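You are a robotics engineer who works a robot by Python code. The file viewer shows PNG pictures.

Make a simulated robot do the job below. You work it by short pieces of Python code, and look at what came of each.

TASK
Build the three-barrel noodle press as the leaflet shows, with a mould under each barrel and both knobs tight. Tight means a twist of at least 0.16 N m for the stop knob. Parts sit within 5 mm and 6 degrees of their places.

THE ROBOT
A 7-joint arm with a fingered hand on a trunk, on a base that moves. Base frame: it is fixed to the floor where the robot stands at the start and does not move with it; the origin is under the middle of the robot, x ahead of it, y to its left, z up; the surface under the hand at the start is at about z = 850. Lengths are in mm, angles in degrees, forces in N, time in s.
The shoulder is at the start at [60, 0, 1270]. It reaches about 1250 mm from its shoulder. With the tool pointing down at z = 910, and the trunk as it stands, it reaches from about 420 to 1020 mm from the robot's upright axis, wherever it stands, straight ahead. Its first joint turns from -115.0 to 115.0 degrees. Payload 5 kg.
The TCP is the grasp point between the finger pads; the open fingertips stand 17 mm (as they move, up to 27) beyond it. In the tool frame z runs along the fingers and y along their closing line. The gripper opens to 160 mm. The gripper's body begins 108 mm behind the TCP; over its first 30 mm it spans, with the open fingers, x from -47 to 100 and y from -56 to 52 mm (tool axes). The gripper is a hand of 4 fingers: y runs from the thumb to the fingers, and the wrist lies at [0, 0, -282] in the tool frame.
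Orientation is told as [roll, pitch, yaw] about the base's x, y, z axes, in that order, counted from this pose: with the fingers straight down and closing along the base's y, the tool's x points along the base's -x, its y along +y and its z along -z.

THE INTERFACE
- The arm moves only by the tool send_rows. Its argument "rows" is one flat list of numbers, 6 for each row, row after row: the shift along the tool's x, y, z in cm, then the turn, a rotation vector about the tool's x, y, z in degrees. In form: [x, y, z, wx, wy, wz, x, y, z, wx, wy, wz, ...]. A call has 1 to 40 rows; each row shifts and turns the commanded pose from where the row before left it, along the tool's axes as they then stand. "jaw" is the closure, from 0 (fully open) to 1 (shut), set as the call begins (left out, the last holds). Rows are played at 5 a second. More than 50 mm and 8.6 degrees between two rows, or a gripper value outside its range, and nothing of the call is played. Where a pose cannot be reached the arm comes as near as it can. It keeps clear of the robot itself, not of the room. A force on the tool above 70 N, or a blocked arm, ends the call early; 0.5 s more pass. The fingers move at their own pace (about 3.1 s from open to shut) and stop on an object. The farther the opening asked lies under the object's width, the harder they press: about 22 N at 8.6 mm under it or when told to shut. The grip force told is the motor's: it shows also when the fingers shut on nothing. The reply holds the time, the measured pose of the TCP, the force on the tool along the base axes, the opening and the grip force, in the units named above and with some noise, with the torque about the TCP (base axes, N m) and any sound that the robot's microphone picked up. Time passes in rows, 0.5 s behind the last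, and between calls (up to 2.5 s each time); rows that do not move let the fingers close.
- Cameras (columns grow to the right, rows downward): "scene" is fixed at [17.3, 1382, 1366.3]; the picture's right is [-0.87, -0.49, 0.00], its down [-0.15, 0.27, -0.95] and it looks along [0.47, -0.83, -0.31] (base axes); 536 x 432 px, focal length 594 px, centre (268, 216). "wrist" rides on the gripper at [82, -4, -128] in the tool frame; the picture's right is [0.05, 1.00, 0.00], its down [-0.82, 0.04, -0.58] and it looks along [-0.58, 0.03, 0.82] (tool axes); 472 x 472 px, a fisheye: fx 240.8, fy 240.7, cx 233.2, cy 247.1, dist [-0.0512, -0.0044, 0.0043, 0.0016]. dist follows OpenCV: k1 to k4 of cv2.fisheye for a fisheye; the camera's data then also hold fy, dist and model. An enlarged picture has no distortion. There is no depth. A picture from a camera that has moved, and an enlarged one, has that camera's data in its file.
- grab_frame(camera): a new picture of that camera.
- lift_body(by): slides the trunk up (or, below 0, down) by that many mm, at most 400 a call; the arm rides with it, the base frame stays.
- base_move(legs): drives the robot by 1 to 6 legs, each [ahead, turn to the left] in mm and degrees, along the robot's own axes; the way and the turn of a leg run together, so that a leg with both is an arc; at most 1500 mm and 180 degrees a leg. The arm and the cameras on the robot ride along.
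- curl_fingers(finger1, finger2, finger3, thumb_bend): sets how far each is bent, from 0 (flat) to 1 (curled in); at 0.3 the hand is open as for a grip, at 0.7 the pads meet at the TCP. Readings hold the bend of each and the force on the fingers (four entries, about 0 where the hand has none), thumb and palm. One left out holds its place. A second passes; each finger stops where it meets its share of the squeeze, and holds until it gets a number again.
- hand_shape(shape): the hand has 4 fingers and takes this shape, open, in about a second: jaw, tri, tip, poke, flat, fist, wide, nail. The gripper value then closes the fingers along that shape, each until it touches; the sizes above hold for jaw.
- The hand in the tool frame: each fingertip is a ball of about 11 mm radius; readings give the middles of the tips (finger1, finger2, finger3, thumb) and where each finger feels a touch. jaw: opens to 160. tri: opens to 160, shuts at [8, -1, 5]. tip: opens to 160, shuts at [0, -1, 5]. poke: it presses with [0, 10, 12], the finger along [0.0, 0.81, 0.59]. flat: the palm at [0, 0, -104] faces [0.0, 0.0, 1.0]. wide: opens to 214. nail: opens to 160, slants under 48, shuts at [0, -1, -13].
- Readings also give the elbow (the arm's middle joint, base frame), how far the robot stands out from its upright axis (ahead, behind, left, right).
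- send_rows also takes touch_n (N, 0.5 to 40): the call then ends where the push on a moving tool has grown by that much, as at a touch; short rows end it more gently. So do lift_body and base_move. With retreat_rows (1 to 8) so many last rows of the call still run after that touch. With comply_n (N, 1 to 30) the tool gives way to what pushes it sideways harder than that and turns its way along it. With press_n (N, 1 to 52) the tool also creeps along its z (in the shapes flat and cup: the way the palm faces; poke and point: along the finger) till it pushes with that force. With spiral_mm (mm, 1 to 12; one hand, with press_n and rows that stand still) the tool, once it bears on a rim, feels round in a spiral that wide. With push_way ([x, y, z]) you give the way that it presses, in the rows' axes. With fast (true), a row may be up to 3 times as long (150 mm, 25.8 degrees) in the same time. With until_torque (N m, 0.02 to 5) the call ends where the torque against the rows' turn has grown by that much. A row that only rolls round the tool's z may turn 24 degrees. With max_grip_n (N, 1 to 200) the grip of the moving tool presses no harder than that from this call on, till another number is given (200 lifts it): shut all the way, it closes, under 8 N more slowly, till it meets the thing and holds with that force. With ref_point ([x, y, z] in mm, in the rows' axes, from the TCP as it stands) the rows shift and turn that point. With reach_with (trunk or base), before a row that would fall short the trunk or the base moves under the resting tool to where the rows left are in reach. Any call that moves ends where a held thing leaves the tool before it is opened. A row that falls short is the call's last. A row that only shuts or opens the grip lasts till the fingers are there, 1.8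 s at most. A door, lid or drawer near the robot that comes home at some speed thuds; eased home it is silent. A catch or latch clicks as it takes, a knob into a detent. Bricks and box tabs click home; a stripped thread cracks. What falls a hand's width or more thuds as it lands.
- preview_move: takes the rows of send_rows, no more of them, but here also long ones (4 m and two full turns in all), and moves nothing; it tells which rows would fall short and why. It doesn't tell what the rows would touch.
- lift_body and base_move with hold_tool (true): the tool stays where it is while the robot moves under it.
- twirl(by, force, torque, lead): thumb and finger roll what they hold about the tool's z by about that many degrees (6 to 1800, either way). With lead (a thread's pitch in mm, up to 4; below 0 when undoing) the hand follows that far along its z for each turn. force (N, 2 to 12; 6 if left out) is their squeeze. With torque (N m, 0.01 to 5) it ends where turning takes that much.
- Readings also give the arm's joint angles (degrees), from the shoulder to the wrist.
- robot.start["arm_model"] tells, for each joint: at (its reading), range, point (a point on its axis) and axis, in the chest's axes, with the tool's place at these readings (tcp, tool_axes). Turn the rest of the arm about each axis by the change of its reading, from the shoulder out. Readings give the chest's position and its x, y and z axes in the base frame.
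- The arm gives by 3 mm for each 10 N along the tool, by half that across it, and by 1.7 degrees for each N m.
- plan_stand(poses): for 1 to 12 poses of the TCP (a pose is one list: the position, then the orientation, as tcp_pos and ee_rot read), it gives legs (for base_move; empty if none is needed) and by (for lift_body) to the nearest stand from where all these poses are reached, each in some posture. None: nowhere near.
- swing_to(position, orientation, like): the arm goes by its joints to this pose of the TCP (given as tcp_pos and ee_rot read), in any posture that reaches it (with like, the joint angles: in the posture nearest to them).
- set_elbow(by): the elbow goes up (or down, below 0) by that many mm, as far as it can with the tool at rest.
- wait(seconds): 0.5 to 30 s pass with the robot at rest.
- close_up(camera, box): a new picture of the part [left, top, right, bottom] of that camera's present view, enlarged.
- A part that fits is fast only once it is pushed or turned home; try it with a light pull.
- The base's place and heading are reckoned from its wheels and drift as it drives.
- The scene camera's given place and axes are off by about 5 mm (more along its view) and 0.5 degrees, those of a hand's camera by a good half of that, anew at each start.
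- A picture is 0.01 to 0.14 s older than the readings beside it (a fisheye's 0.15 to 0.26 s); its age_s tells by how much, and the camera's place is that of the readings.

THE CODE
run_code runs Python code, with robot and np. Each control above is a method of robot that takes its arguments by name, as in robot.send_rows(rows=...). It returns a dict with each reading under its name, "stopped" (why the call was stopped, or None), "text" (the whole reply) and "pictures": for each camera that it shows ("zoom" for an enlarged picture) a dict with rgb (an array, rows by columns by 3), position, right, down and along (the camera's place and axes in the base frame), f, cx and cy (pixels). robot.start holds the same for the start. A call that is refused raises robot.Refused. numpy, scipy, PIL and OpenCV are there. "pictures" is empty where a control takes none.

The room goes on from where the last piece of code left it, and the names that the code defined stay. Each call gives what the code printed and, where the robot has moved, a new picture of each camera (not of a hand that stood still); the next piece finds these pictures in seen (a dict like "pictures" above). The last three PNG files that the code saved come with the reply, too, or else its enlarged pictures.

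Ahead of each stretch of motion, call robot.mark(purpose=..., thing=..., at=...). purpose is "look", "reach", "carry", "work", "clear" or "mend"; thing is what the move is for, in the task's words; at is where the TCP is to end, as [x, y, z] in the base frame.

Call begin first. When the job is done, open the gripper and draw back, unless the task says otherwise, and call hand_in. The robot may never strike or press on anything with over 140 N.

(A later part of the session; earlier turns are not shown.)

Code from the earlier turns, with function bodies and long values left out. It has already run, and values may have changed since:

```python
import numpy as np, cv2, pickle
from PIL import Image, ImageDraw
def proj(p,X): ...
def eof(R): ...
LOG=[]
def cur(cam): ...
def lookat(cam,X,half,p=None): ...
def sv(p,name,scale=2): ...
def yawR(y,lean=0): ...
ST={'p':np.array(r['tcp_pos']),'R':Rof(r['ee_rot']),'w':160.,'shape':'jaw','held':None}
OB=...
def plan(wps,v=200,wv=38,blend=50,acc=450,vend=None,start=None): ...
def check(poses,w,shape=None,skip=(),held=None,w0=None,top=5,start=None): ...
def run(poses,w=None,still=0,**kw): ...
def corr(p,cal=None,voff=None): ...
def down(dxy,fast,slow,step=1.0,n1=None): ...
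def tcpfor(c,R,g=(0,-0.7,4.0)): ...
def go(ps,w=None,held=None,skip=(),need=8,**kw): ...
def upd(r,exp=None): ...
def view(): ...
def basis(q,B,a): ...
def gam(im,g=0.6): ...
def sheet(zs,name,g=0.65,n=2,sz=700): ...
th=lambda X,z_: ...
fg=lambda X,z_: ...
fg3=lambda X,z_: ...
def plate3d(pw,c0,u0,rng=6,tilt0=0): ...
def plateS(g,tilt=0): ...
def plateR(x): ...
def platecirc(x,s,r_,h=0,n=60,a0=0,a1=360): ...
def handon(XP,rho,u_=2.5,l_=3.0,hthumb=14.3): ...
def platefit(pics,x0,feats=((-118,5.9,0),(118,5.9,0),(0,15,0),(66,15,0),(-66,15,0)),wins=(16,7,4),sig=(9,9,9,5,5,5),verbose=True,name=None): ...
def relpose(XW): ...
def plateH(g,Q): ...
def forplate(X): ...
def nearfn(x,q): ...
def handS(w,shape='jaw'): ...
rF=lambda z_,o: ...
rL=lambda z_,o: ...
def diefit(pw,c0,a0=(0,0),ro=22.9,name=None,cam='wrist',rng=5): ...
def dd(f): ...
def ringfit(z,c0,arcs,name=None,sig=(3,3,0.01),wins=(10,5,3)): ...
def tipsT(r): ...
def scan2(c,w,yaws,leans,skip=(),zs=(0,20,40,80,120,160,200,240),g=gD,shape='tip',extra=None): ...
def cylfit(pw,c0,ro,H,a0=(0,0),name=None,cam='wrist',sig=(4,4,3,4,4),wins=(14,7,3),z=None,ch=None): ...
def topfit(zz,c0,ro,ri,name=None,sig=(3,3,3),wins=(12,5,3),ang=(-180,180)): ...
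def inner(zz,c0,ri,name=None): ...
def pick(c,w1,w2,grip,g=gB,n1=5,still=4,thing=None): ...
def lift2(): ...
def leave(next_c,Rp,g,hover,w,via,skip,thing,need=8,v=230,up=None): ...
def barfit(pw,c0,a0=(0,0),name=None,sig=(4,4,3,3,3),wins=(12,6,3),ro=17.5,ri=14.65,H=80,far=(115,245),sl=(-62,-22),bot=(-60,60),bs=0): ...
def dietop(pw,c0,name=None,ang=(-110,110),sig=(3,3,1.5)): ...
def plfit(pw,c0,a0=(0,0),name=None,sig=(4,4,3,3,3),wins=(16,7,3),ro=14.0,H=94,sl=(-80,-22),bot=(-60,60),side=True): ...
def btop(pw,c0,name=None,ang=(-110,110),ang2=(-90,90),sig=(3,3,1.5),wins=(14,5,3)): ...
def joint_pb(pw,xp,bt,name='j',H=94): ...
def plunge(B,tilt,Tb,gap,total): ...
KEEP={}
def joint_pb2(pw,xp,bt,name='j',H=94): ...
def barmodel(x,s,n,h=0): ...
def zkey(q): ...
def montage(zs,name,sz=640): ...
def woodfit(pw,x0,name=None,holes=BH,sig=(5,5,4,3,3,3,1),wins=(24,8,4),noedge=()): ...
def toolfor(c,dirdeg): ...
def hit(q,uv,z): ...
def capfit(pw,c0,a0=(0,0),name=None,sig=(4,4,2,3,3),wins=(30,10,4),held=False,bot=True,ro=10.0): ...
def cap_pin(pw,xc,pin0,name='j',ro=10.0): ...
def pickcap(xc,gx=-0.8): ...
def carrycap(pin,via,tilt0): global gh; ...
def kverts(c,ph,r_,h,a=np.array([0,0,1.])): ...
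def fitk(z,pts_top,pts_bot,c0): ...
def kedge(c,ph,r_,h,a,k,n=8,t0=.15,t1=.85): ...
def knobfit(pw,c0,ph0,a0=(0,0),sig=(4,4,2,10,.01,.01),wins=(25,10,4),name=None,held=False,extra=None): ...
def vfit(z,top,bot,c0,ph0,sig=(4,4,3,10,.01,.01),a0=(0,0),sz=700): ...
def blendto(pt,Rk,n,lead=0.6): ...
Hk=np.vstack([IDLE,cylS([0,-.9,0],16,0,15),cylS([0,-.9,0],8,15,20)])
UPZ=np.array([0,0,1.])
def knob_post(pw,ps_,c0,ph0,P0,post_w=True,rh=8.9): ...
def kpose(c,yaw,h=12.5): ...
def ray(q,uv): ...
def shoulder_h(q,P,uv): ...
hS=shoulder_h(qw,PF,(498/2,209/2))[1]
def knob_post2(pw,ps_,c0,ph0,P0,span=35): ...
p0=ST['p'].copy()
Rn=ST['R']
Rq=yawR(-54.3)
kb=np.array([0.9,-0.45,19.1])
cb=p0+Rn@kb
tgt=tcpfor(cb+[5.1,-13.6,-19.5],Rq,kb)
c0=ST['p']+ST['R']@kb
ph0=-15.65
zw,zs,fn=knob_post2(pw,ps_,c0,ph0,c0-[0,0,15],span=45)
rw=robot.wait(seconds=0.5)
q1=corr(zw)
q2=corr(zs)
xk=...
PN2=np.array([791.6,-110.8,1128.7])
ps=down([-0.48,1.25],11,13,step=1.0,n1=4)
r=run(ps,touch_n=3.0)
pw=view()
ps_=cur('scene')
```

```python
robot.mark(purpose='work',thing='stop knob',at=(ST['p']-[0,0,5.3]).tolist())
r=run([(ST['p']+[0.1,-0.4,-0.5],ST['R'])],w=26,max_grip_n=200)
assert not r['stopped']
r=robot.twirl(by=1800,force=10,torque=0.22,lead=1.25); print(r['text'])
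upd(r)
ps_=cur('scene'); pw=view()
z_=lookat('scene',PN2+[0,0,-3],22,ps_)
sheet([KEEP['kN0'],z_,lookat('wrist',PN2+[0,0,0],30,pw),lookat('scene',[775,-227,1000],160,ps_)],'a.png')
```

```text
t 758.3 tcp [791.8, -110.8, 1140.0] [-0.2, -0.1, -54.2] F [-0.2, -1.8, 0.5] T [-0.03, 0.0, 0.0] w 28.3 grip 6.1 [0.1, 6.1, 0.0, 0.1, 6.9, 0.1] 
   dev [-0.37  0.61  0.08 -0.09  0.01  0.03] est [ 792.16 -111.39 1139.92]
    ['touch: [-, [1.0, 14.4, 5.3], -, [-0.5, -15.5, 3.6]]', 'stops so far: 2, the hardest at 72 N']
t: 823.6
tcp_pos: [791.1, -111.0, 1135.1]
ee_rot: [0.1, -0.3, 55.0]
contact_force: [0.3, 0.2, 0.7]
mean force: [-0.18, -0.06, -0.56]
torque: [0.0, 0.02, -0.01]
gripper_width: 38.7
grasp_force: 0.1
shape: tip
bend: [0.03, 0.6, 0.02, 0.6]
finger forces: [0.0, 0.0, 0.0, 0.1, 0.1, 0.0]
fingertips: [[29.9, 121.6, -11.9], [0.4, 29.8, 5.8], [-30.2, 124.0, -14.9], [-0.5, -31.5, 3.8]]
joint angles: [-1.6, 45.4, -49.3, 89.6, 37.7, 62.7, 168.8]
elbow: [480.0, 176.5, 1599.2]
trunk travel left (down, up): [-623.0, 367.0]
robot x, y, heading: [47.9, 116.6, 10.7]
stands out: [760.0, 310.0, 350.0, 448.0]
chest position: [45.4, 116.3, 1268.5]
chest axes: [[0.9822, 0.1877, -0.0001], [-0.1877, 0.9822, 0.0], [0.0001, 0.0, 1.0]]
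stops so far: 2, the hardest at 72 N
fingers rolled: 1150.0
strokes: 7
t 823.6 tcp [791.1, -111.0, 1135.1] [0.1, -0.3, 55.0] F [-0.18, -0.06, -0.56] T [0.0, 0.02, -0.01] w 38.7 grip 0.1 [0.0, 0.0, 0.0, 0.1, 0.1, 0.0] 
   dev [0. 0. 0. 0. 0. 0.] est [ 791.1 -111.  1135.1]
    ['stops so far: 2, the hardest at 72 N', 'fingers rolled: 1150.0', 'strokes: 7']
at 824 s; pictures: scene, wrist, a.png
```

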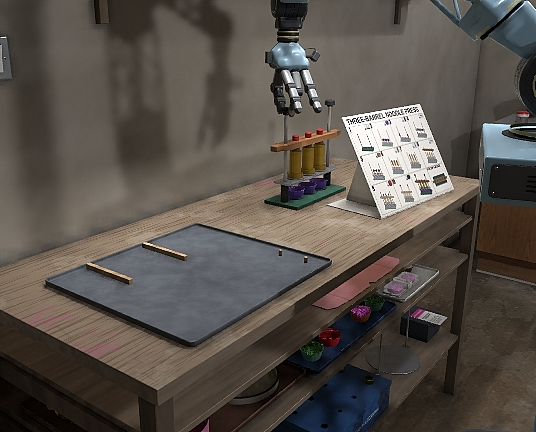

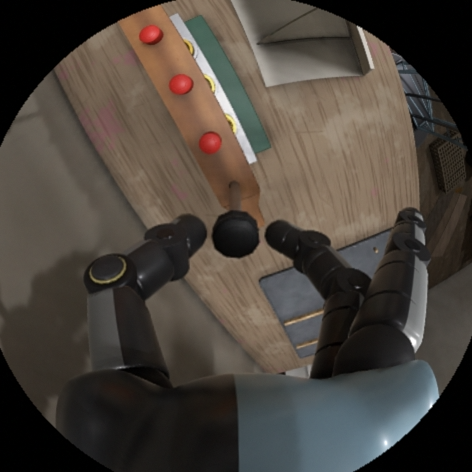

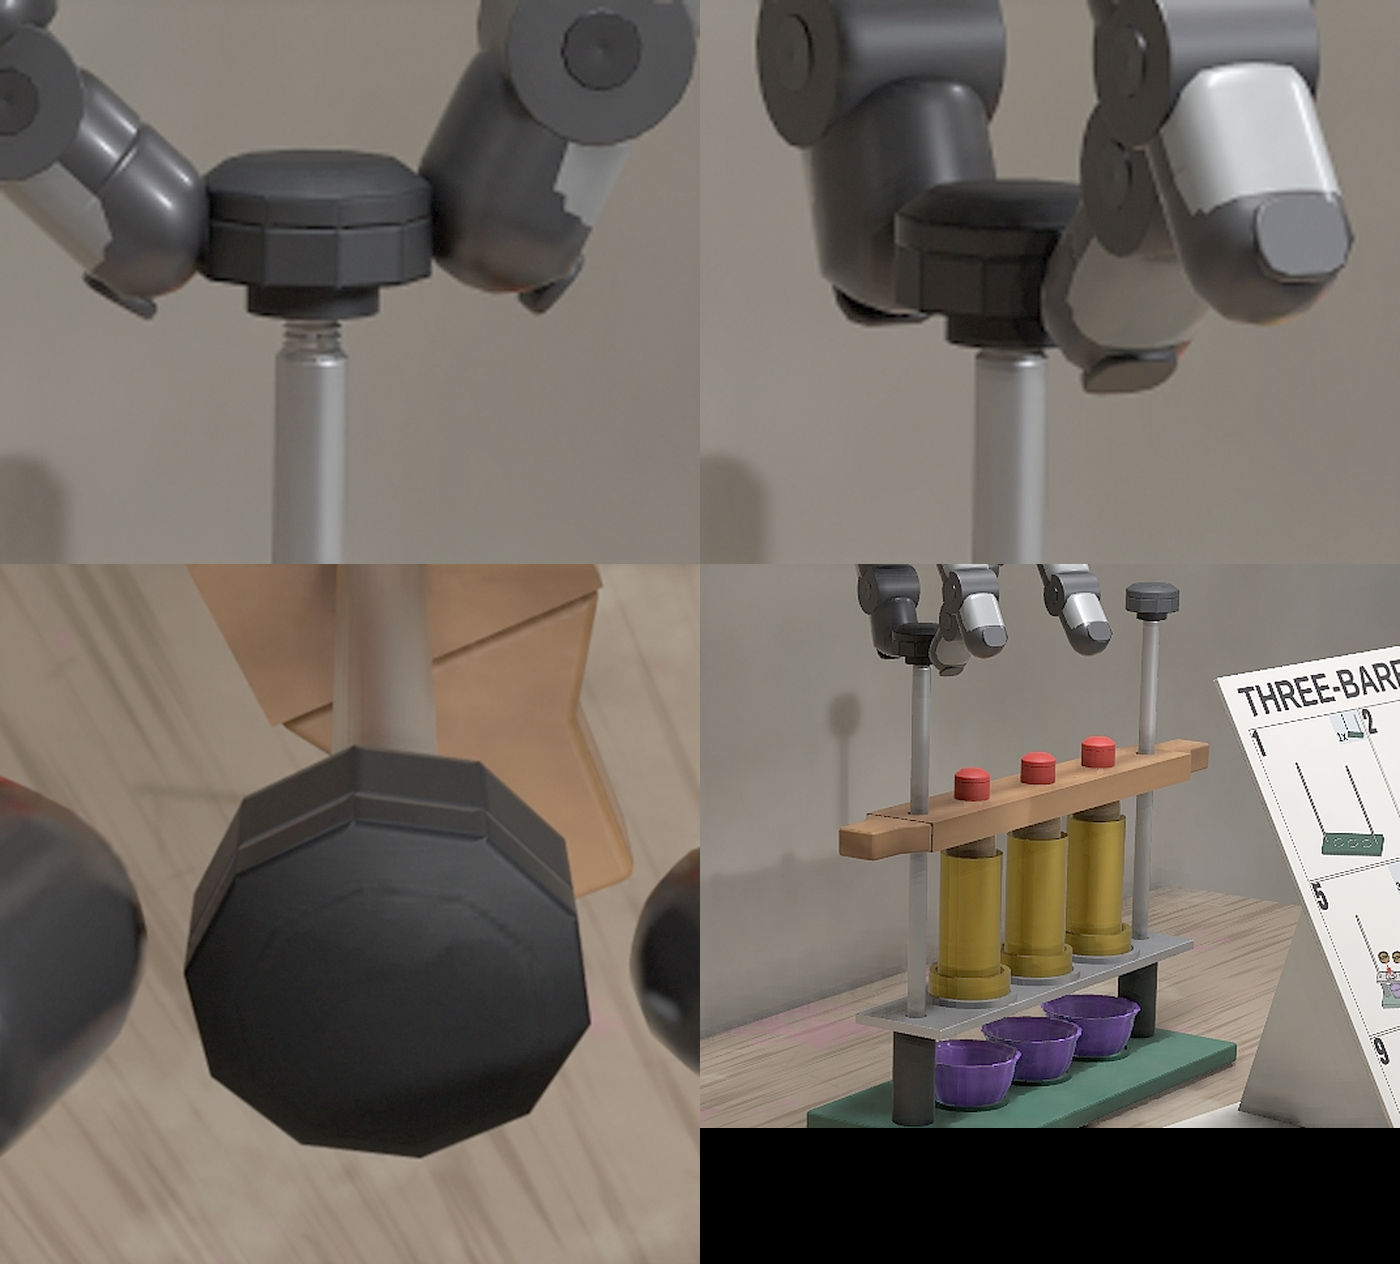

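```python
KEEP['kN1']=z_
r=robot.twirl(by=720,force=10,torque=0.22,lead=1.25); print(r['text'])
upd(r)
ps_=cur('scene'); pw=view()
z_=lookat('scene',PN2+[0,0,-3],22,ps_)
sheet([KEEP['kN1'],z_,lookat('wrist',PN2+[0,0,0],30,pw),lookat('scene',[775,-227,1000],160,ps_)],'a.png')
```

```text
t: 860.0
tcp_pos: [792.2, -111.2, 1132.4]
ee_rot: [-0.4, 0.4, 149.1]
contact_force: [-0.8, 0.3, 0.2]
mean force: [-0.09, 0.02, 0.03]
torque: [0.01, -0.01, -0.01]
gripper_width: 36.8
grasp_force: 0.0
shape: tip
bend: [0.01, 0.61, 0.03, 0.61]
finger forces: [0.1, 0.1, 0.1, 0.0, 0.0, 0.0]
fingertips: [[29.8, 123.6, -13.2], [0.7, 28.6, 6.6], [-29.5, 120.7, -11.8], [-0.5, -31.5, 3.8]]
joint angles: [10.6, 38.7, -28.7, 90.0, 21.6, 56.4, 85.7]
elbow: [444.8, 106.4, 1634.9]
trunk travel left (down, up): [-623.0, 367.0]
robot x, y, heading: [47.9, 116.6, 10.7]
stands out: [779.0, 310.0, 350.0, 494.0]
chest position: [45.4, 116.3, 1268.5]
chest axes: [[0.9822, 0.1877, -0.0001], [-0.1877, 0.9822, 0.0001], [0.0001, 0.0, 1.0]]
stops so far: 2, the hardest at 72 N
fingers rolled: 319.0
strokes: 4
stopped: the twist at the wrist rose to the torque asked for
t 860.0 tcp [792.2, -111.2, 1132.4] [-0.4, 0.4, 149.1] F [-0.09, 0.02, 0.03] T [0.01, -0.01, -0.01] w 36.8 grip 0.0 [0.1, 0.1, 0.1, 0.0, 0.0, 0.0] STOP: the twist at the wrist rose to the torque asked for
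   dev [0. 0. 0. 0. 0. 0.] est [ 792.2 -111.2 1132.4]
    ['stops so far: 2, the hardest at 72 N', 'fingers rolled: 319.0', 'strokes: 4']
at 860 s; pictures: scene, wrist, a.png
```

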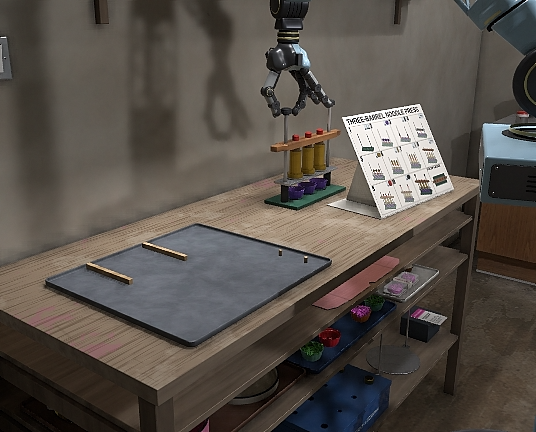

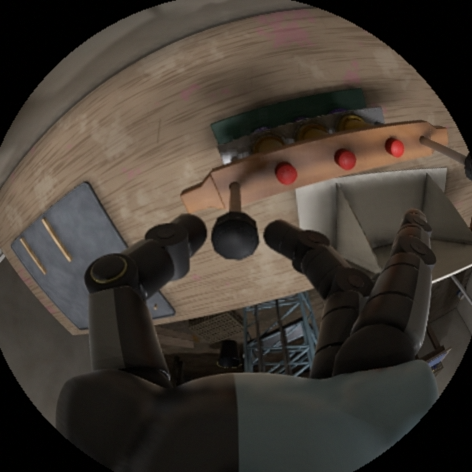

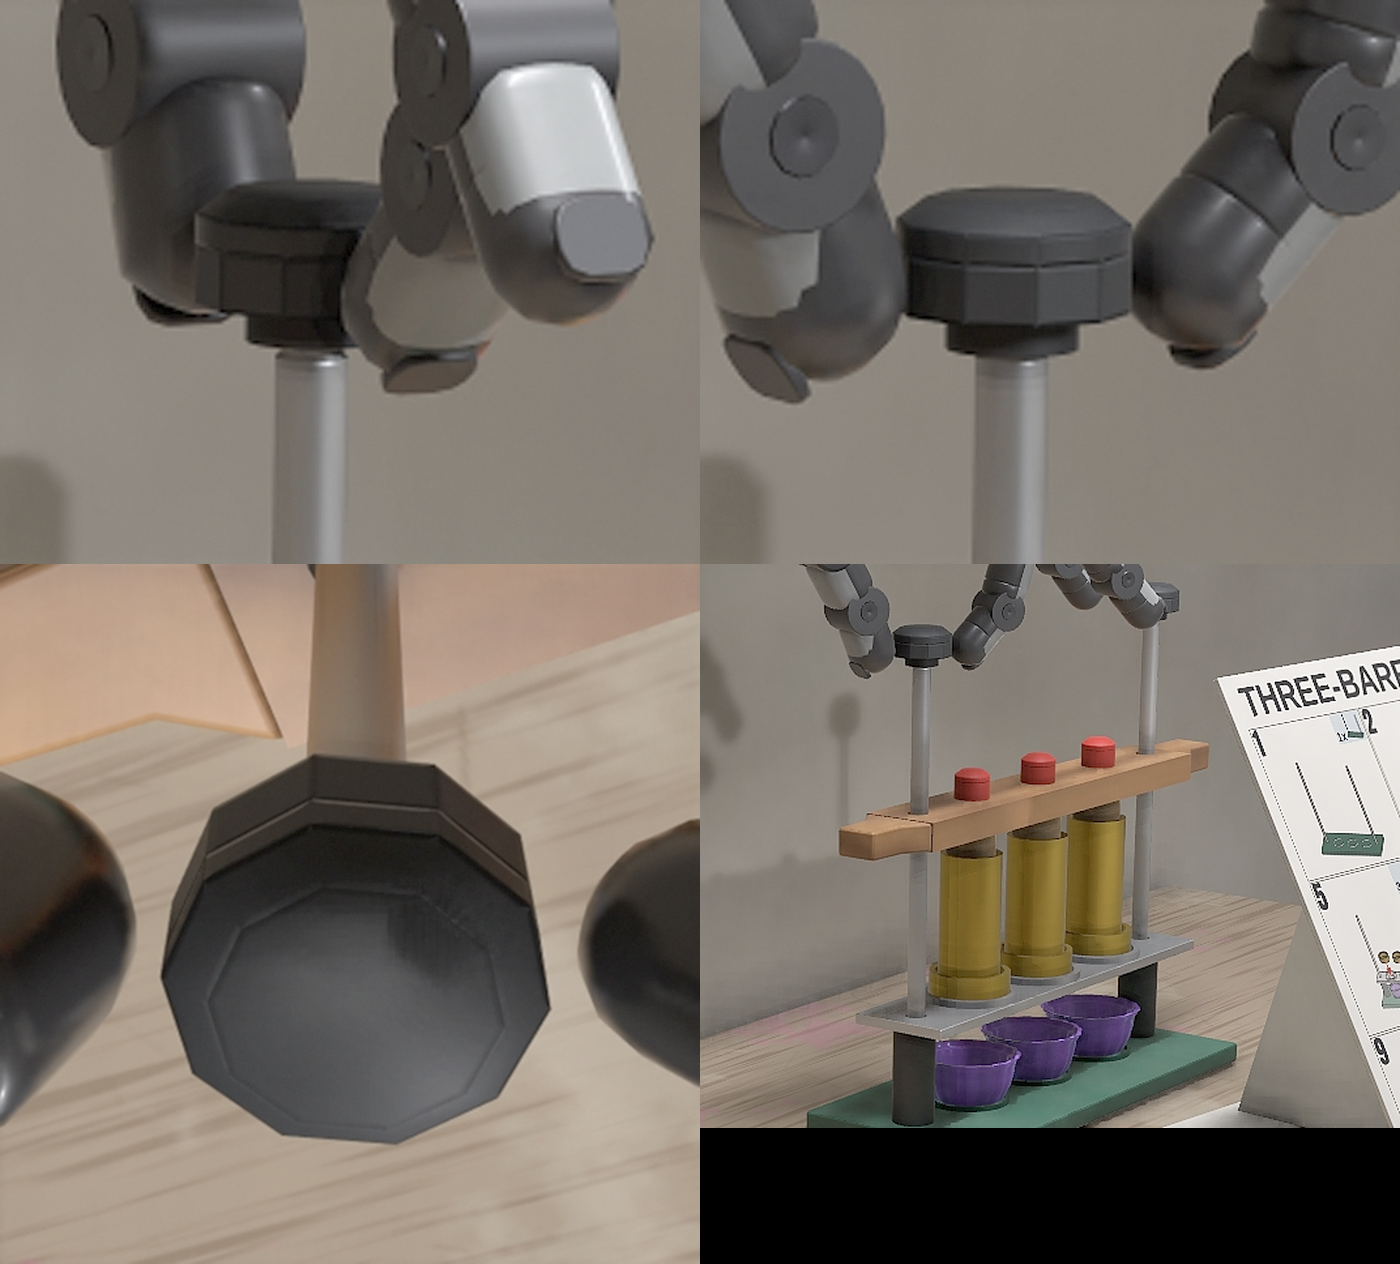

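```python
cN=np.array([791.6,-110.8,1115.8])
zz=lookat('wrist',PN2+[0,0,0],30,pw)
o=564
x_=vfit(zz,[(162,976-o),(192,1072-o),(281,1136-o),(399,1143-o),(499,1099-o),(550,1008-o),(531,911-o),(442,839-o),(313,826-o),(204,881-o)],[(210,820-o),(314,755-o),(436,765-o),(519,836-o)],cN,10)
x_=knobfit(pw,x_[:3],x_[3],wins=(6,4),sig=(3,3,2,8,.01,.01)); cN=x_[:3].copy(); phN=x_[3]
print('knob turned',[(-15.4-phN)%36+36*k for k in (39,40,41)],'flat yaws',[(phN+18-90)%36+36*k for k in (3,4)],eof(ST['R']))
a0=robot.start['pictures']['scene']['rgb']; a1=cur('scene')['rgb']
box=(320,95,465,225)
ims=[Image.fromarray(a).crop(box).resize((725,650),Image.LANCZOS) for a in (a0,a1)]
W_=Image.new('RGB',(1450,650)); W_.paste(ims[0],(0,0)); W_.paste(ims[1],(725,0)); W_.save('a.png')
import cv2
for nm,b in (('leaf top',(340,100,430,135)),('leaf bottom',(370,185,455,222)),('table edge',(200,300,330,380))):
    g0=cv2.cvtColor(a0,cv2.COLOR_RGB2GRAY)[b[1]:b[3],b[0]:b[2]].astype(np.float32); g1=cv2.cvtColor(a1,cv2.COLOR_RGB2GRAY)[b[1]:b[3],b[0]:b[2]].astype(np.float32)
    print(nm,cv2.phaseCorrelate(g0,g1,cv2.createHanningWindow(g0.shape[::-1],cv2.CV_32F)))
```

```text
vfit [ 790.92 -109.59 1115.75   20.72   -0.     -0.  ] 10.58928186392825
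 [ 791.63 -109.96 1116.77   20.5     0.     -0.  ] +- [0.07 0.04 0.12 0.38 0.01 0.01] [(7, 0.68), (8, 0.12), (8, 0.03), (8, 0.05), (8, 0.07), (8, 0.15), (8, 1.14), (8, 0.51), (8, 1.0), (8, 1.66), (8, 0.46), (8, 0.44), (8, 1.12)]
knob turned [np.float64(1404.1027895154048), np.float64(1440.1027895154048), np.float64(1476.1027895154048)] flat yaws [np.float64(128.49721048459517), np.float64(164.49721048459517)] [ -0.39   0.4  149.13]
leaf top ((-0.0063509189530748245, 0.013909256679301762), 1.0005320058560665)
leaf bottom ((0.012252522781764696, 0.024071354794426014), 0.9511697662538953)
table edge ((0.5067153597875489, -0.12742242290332229), 0.43117713274779146)
at 860 s; pictures: a.png
```

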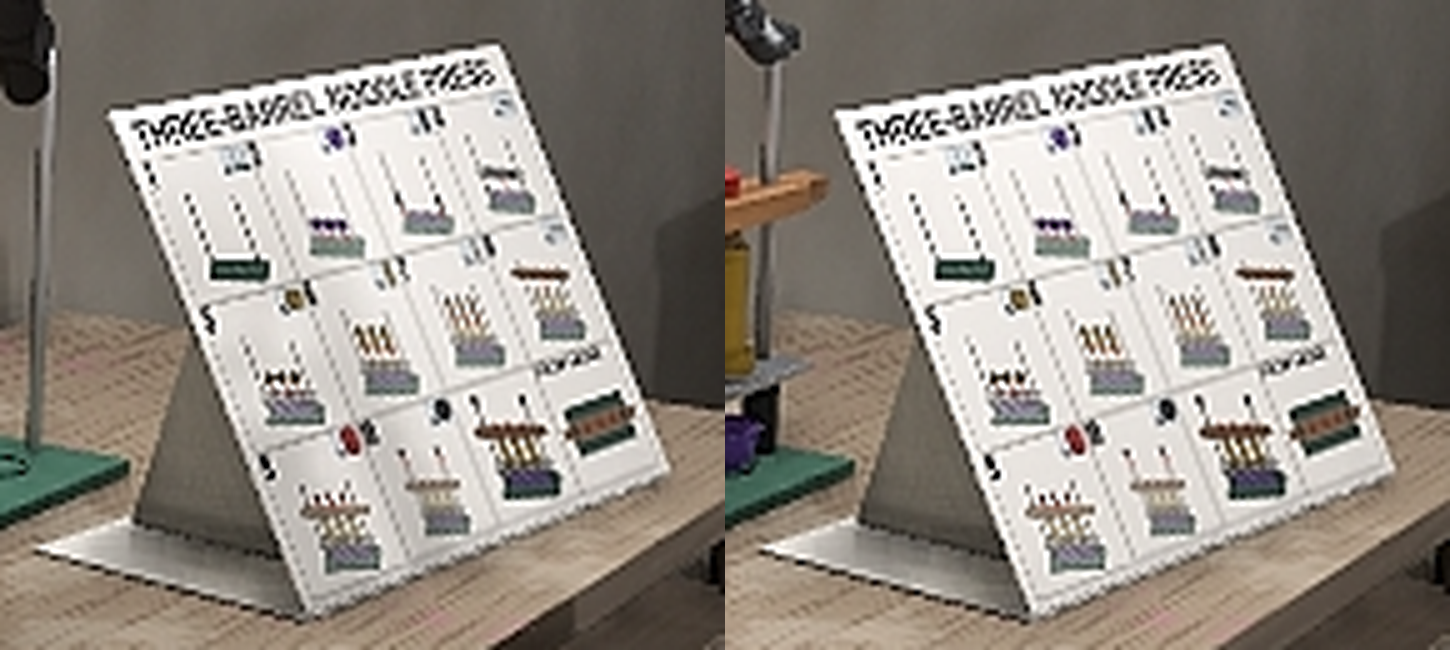

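```python
y0=164.5
robot.mark(purpose='work',thing='stop knob',at=kpose(cN,y0-6,h=11.5)[0].tolist())
r=run([kpose(cN,y0-7,11.5),kpose(cN,y0,11.5)])
r=run([],w=18,still=3,max_grip_n=16); print(r['fingertips'])
r=run([kpose(cN,y0-1.5*k,11.5) for k in range(1,17)],until_torque=0.2); print(r['torque'],r['stopped'],[l for l in r['text'].split('\n') if 'leant' in l or 'sound' in l])
pw=view(); zz=lookat('wrist',cN+[0,0,12],28,pw); sv(zz,'b.png',2)
x_=knobfit(pw,cN,phN,wins=(25,14,6,4),sig=(3,3,2,8,.01,.01),held=True,name='c.png'); print(eof(ST['R']))
```

```text
t 860.9 tcp [791.8, -111.1, 1134.3] [0.0, 0.0, 164.6] F [-0.1, -0.2, 0.2] T [0.01, 0.03, -0.01] w 36.8 grip 0.1 [0.1, 0.0, 0.0, 0.0, 0.0, 0.0] 
   dev [ 0.44 -0.18  0.73  0.    0.    0.1 ] est [ 791.4  -110.93 1133.63]
    ['stops so far: 2, the hardest at 72 N']
t 862.6 tcp [791.5, -110.1, 1134.0] [-0.1, 0.0, 164.4] F [0.41, 1.18, 0.04] T [0.06, -0.03, -0.01] w 28.0 grip 16.1 [0.0, 13.2, 0.0, 0.1, 15.1, 0.0] 
   dev [ 0.1   0.83  0.37  0.1  -0.03 -0.11] est [ 791.4  -110.87 1133.66]
    ['touch: [-, [-0.4, 16.2, 2.1], -, [0.3, -16.0, 2.0]]', 'stops so far: 2, the hardest at 72 N']
[[30.4, 103.7, 0.2], [-0.2, 22.9, 5.2], [-29.3, 103.1, 0.7], [-0.3, -26.1, 4.5]]
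t 864.2 tcp [791.5, -110.0, 1133.8] [-0.4, -0.1, 158.9] F [-0.5, 1.4, 0.0] T [0.03, -0.01, 0.21] w 27.5 grip 16.2 [0.0, 13.3, 0.0, 0.1, 14.1, 0.1] STOP: stopped in row 5: the torque grew by the amount asked; the commanded pose is now the measu
   dev [ 0.51  0.73  0.23  0.4  -0.12 18.4 ] est [ 791.06 -110.65 1133.6 ]
    ['touch: [-, [-0.6, 16.1, 3.6], -, [-0.8, -16.1, 2.0]]', 'stops so far: 2, the hardest at 72 N']
[0.03, -0.01, 0.21] stopped in row 5: the torque grew by the amount asked; the commanded pose is now the measured one []
 [ 790.85 -109.84 1117.15   21.29    0.     -0.  ] +- [0.08 0.04 0.13 0.44 0.01 0.01] [(8, 0.2), (6, 2.47), (8, 0.08), (8, 0.17), (8, 0.14), (8, 0.15), (8, 0.44), (8, 1.03), (8, 0.74), (8, 1.05), (8, 0.38), (8, 1.39)]
[ -0.39  -0.09 158.98]
at 864 s; pictures: scene, wrist, b.png, c.png
```

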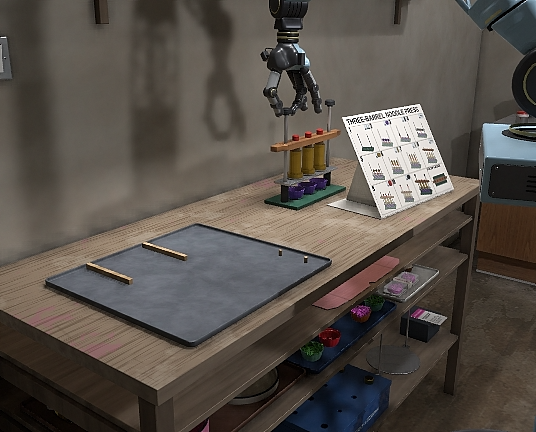

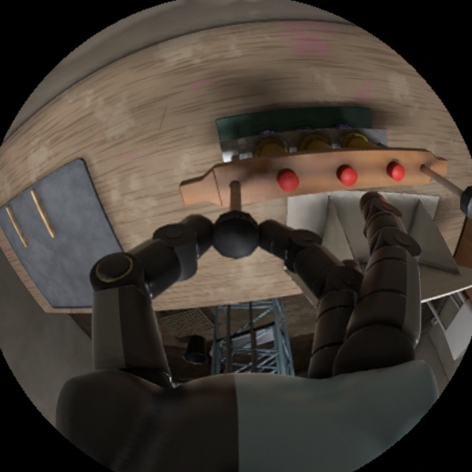

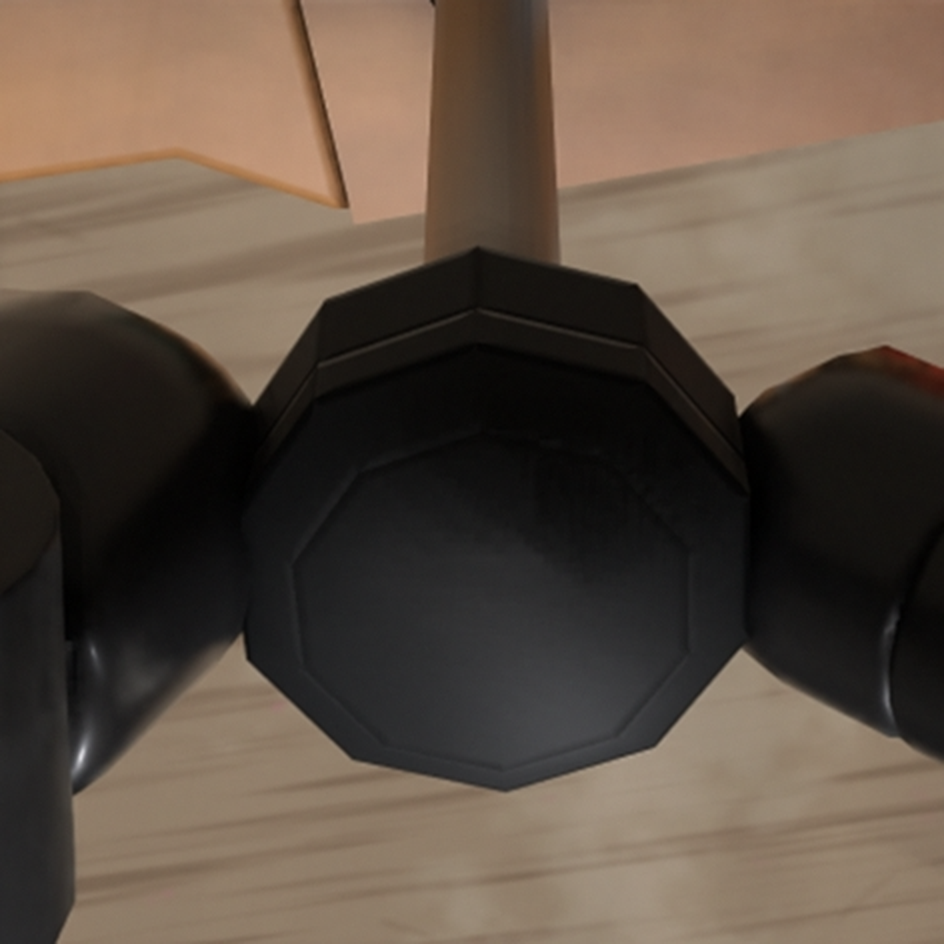

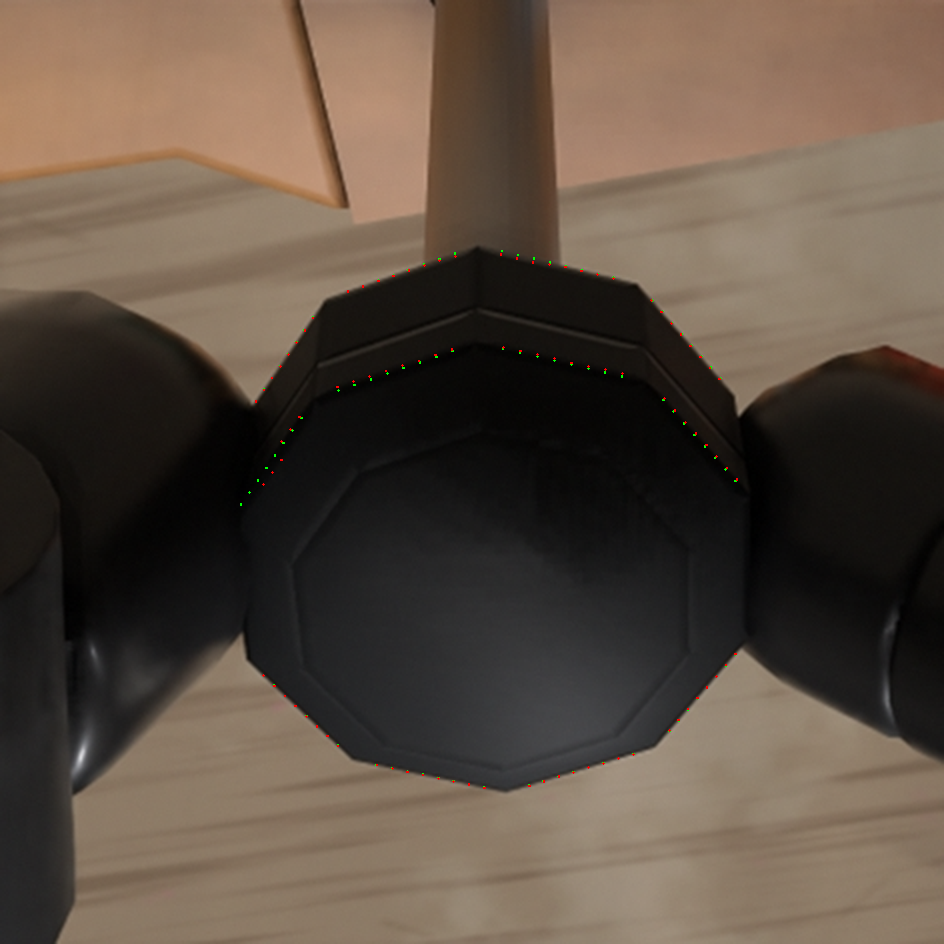

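```python
OB['KN']=(791.2,-110.2,16,1116,1137)
p0=ST['p'].copy(); Rn=ST['R']; ax=-Rn[:,0]
end=np.array([640,110,1170.])
wps=[(p0+ax*55+[0,0,14],Rn),(end,Rn)]
ps=[(p0,Rn)]*2+plan(wps,v=200,blend=40)
check(ps[2:],160,skip=('floor',),w0=45,start=ps[1])
robot.mark(purpose='clear',thing='stop knob',at=end.tolist())
r=go(ps,w=160,skip=('KN','postN'),still=4,max_grip_n=200); print(r['elbow'])
ps_=cur('scene'); pw=view()
sheet([lookat('scene',[775,-227,995],170,ps_)],'a.png',g=.8,n=1,sz=1300)
sheet([lookat('scene',[775,-227,900],95,ps_),lookat('scene',[775,-227,1080],130,ps_),lookat('wrist',[775,-227,1000],190,pw),lookat('scene',[720,430,855],260,ps_)],'b.png',g=.8)
```

```text
10 rows; clearance [('KN', (7.7, 0)), ('postN', (19.1, 0)), ('leaf', (34.6, 3)), ('C0', (64.6, 0)), ('C1', (69.0, 0))]
12 rows; clearance [('leaf', (35.6, 5)), ('C0', (63.7, 1)), ('C1', (64.9, 0)), ('P0p', (71.6, 1)), ('P1p', (72.7, 0))]
wrist high: max z 1452, max n 798
t 870.2 tcp [643.0, 108.4, 1171.4] [-0.4, -0.1, 158.5] F [-0.29, -0.09, -0.15] T [0.03, -0.04, -0.04] w 160.0 grip 0.0 [0.1, 0.0, 0.0, 0.0, 0.0, 0.1] 
   dev [ 3.   -1.6   1.4   0.01  0.   -0.48] est [ 641.98  109.42 1170.79]
    ['stops so far: 2, the hardest at 72 N']
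[282.5, 182.0, 1733.6]
at 870 s; pictures: scene, wrist, a.png, b.png
```

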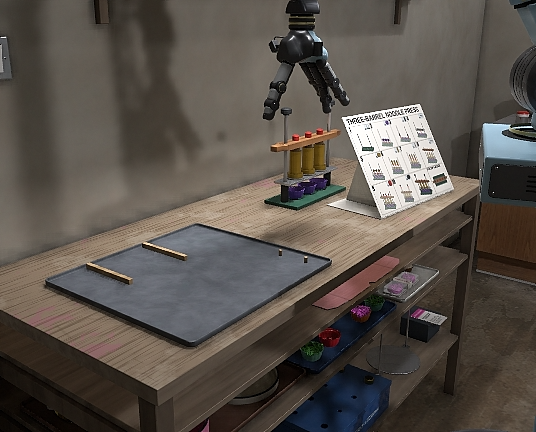

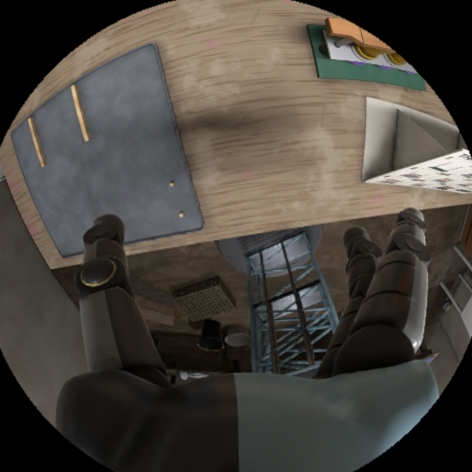

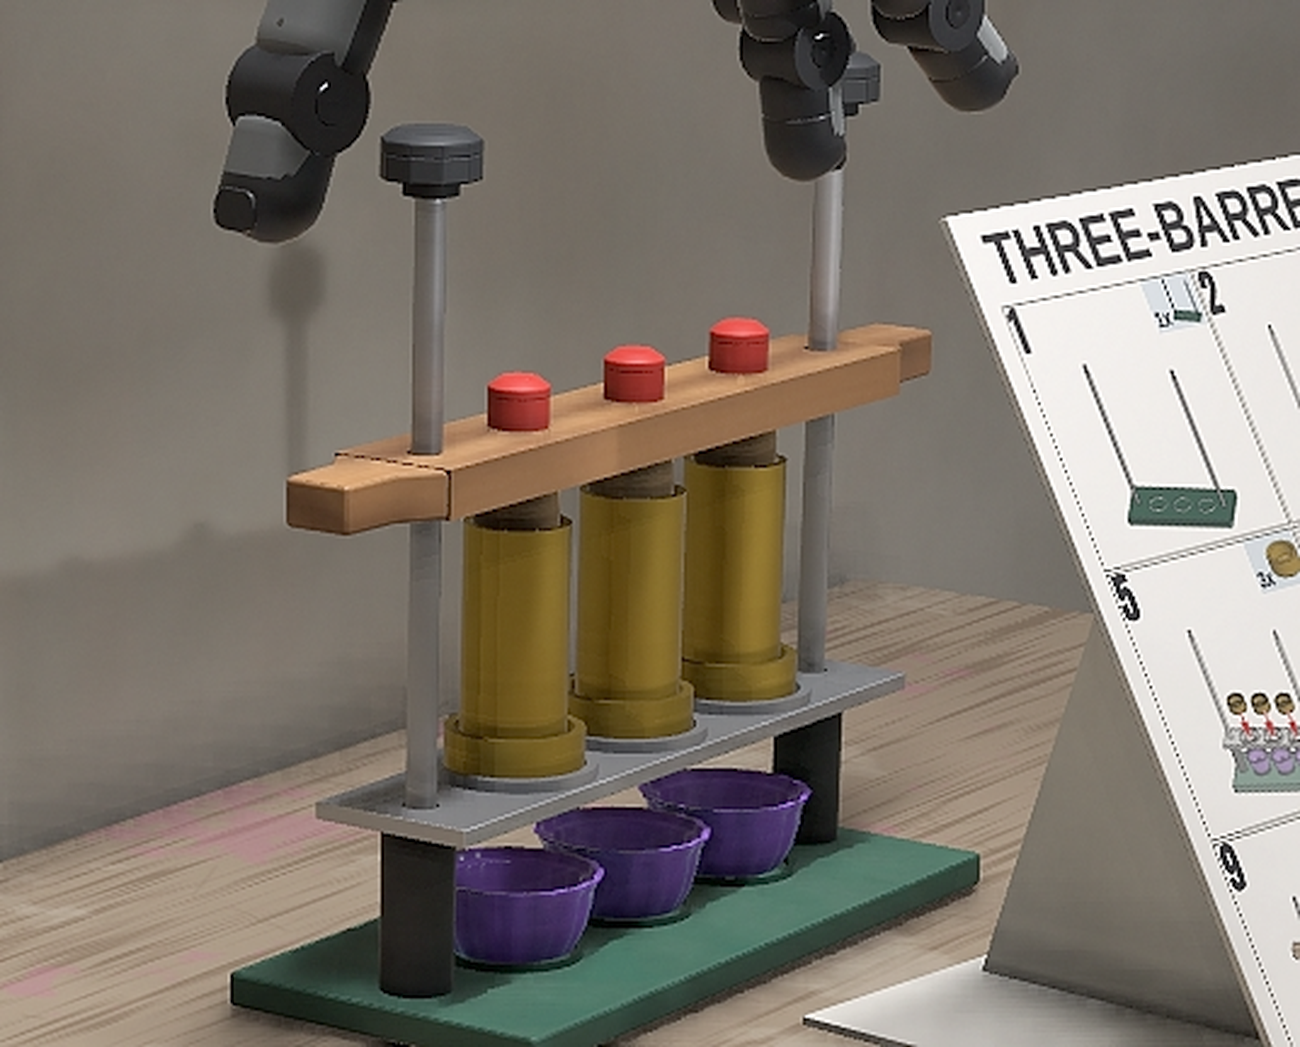

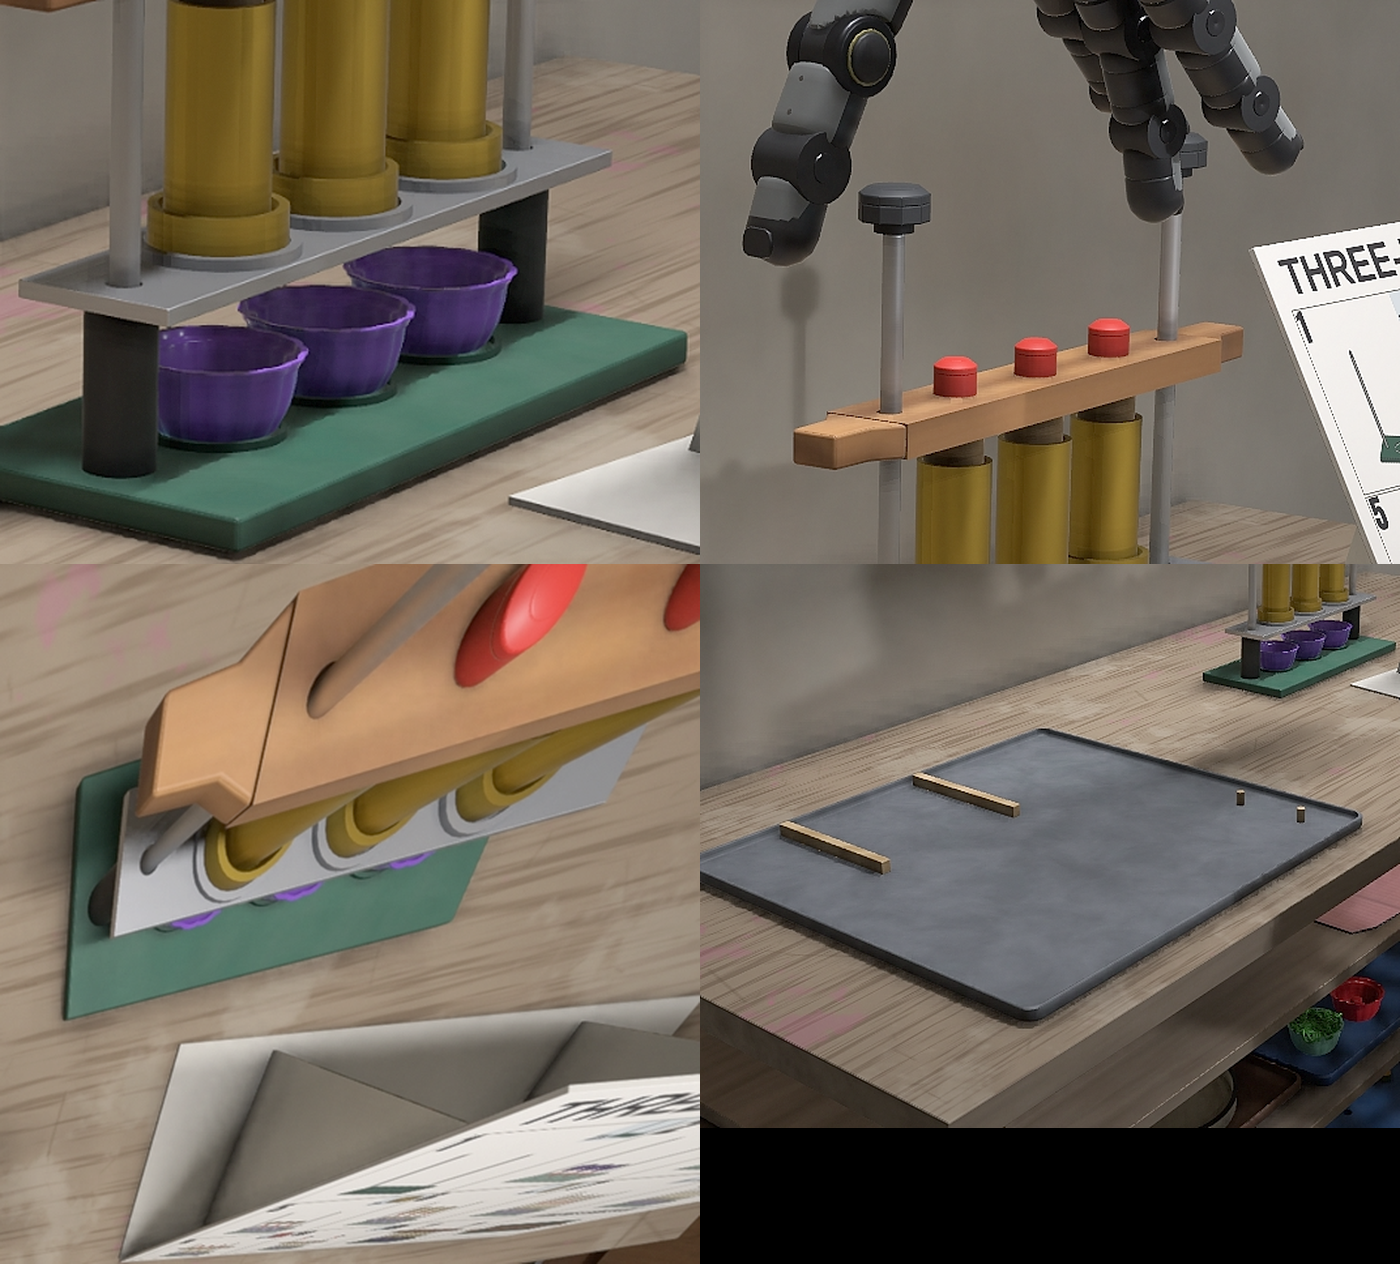

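```python
a0=robot.start['pictures']['scene']['rgb']; a1=cur('scene')['rgb']
ims=[gam(Image.fromarray(a).resize((804,648),Image.LANCZOS),.75) for a in (a0,a1)]
W_=Image.new('RGB',(1608,648)); W_.paste(ims[0],(0,0)); W_.paste(ims[1],(804,0)); W_.save('a.png')
for nm,b in (('base',(262,190,300,212)),('tray corner',(170,325,215,352)),('shelf things',(295,290,395,370))):
    g0=cv2.cvtColor(a0,cv2.COLOR_RGB2GRAY)[b[1]:b[3],b[0]:b[2]].astype(np.float32); g1=cv2.cvtColor(a1,cv2.COLOR_RGB2GRAY)[b[1]:b[3],b[0]:b[2]].astype(np.float32)
    print(nm,cv2.phaseCorrelate(g0,g1,cv2.createHanningWindow(g0.shape[::-1],cv2.CV_32F)))
print([(L_['t'],l) for L_ in LOG for l in L_['text'].split('\n') if 'leant' in l or 'sound' in l.lower() or 'heard' in l.lower()])
```

```text
base ((-0.7109880168956302, 0.21582645077757867), 1.0222371170918148)
tray corner ((0.42870549899806676, -1.1678818590665312), 0.5099456959791144)
shelf things ((0.14617253561626598, 0.216489986141994), 0.4410102229118347)
[(556.1, 'heard: snap'), (579.6, 'heard: snap'), (603.2, 'heard: snap'), (750.8, 'the forearm leant on something, up to 19 N'), (753.4, 'the forearm leant on something, up to 7 N')]
at 870 s; pictures: a.png
```

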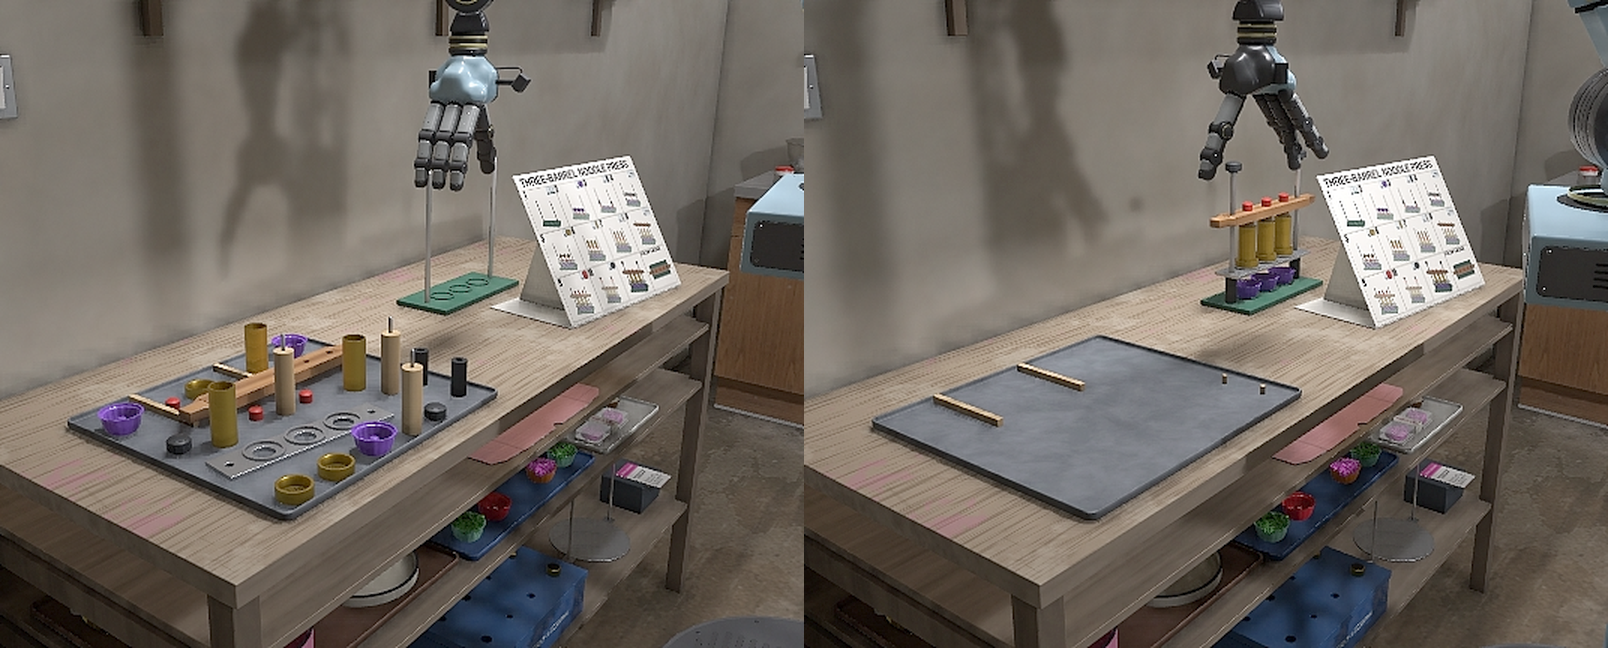

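Request:
hand_in()

```text
Handed in.
```

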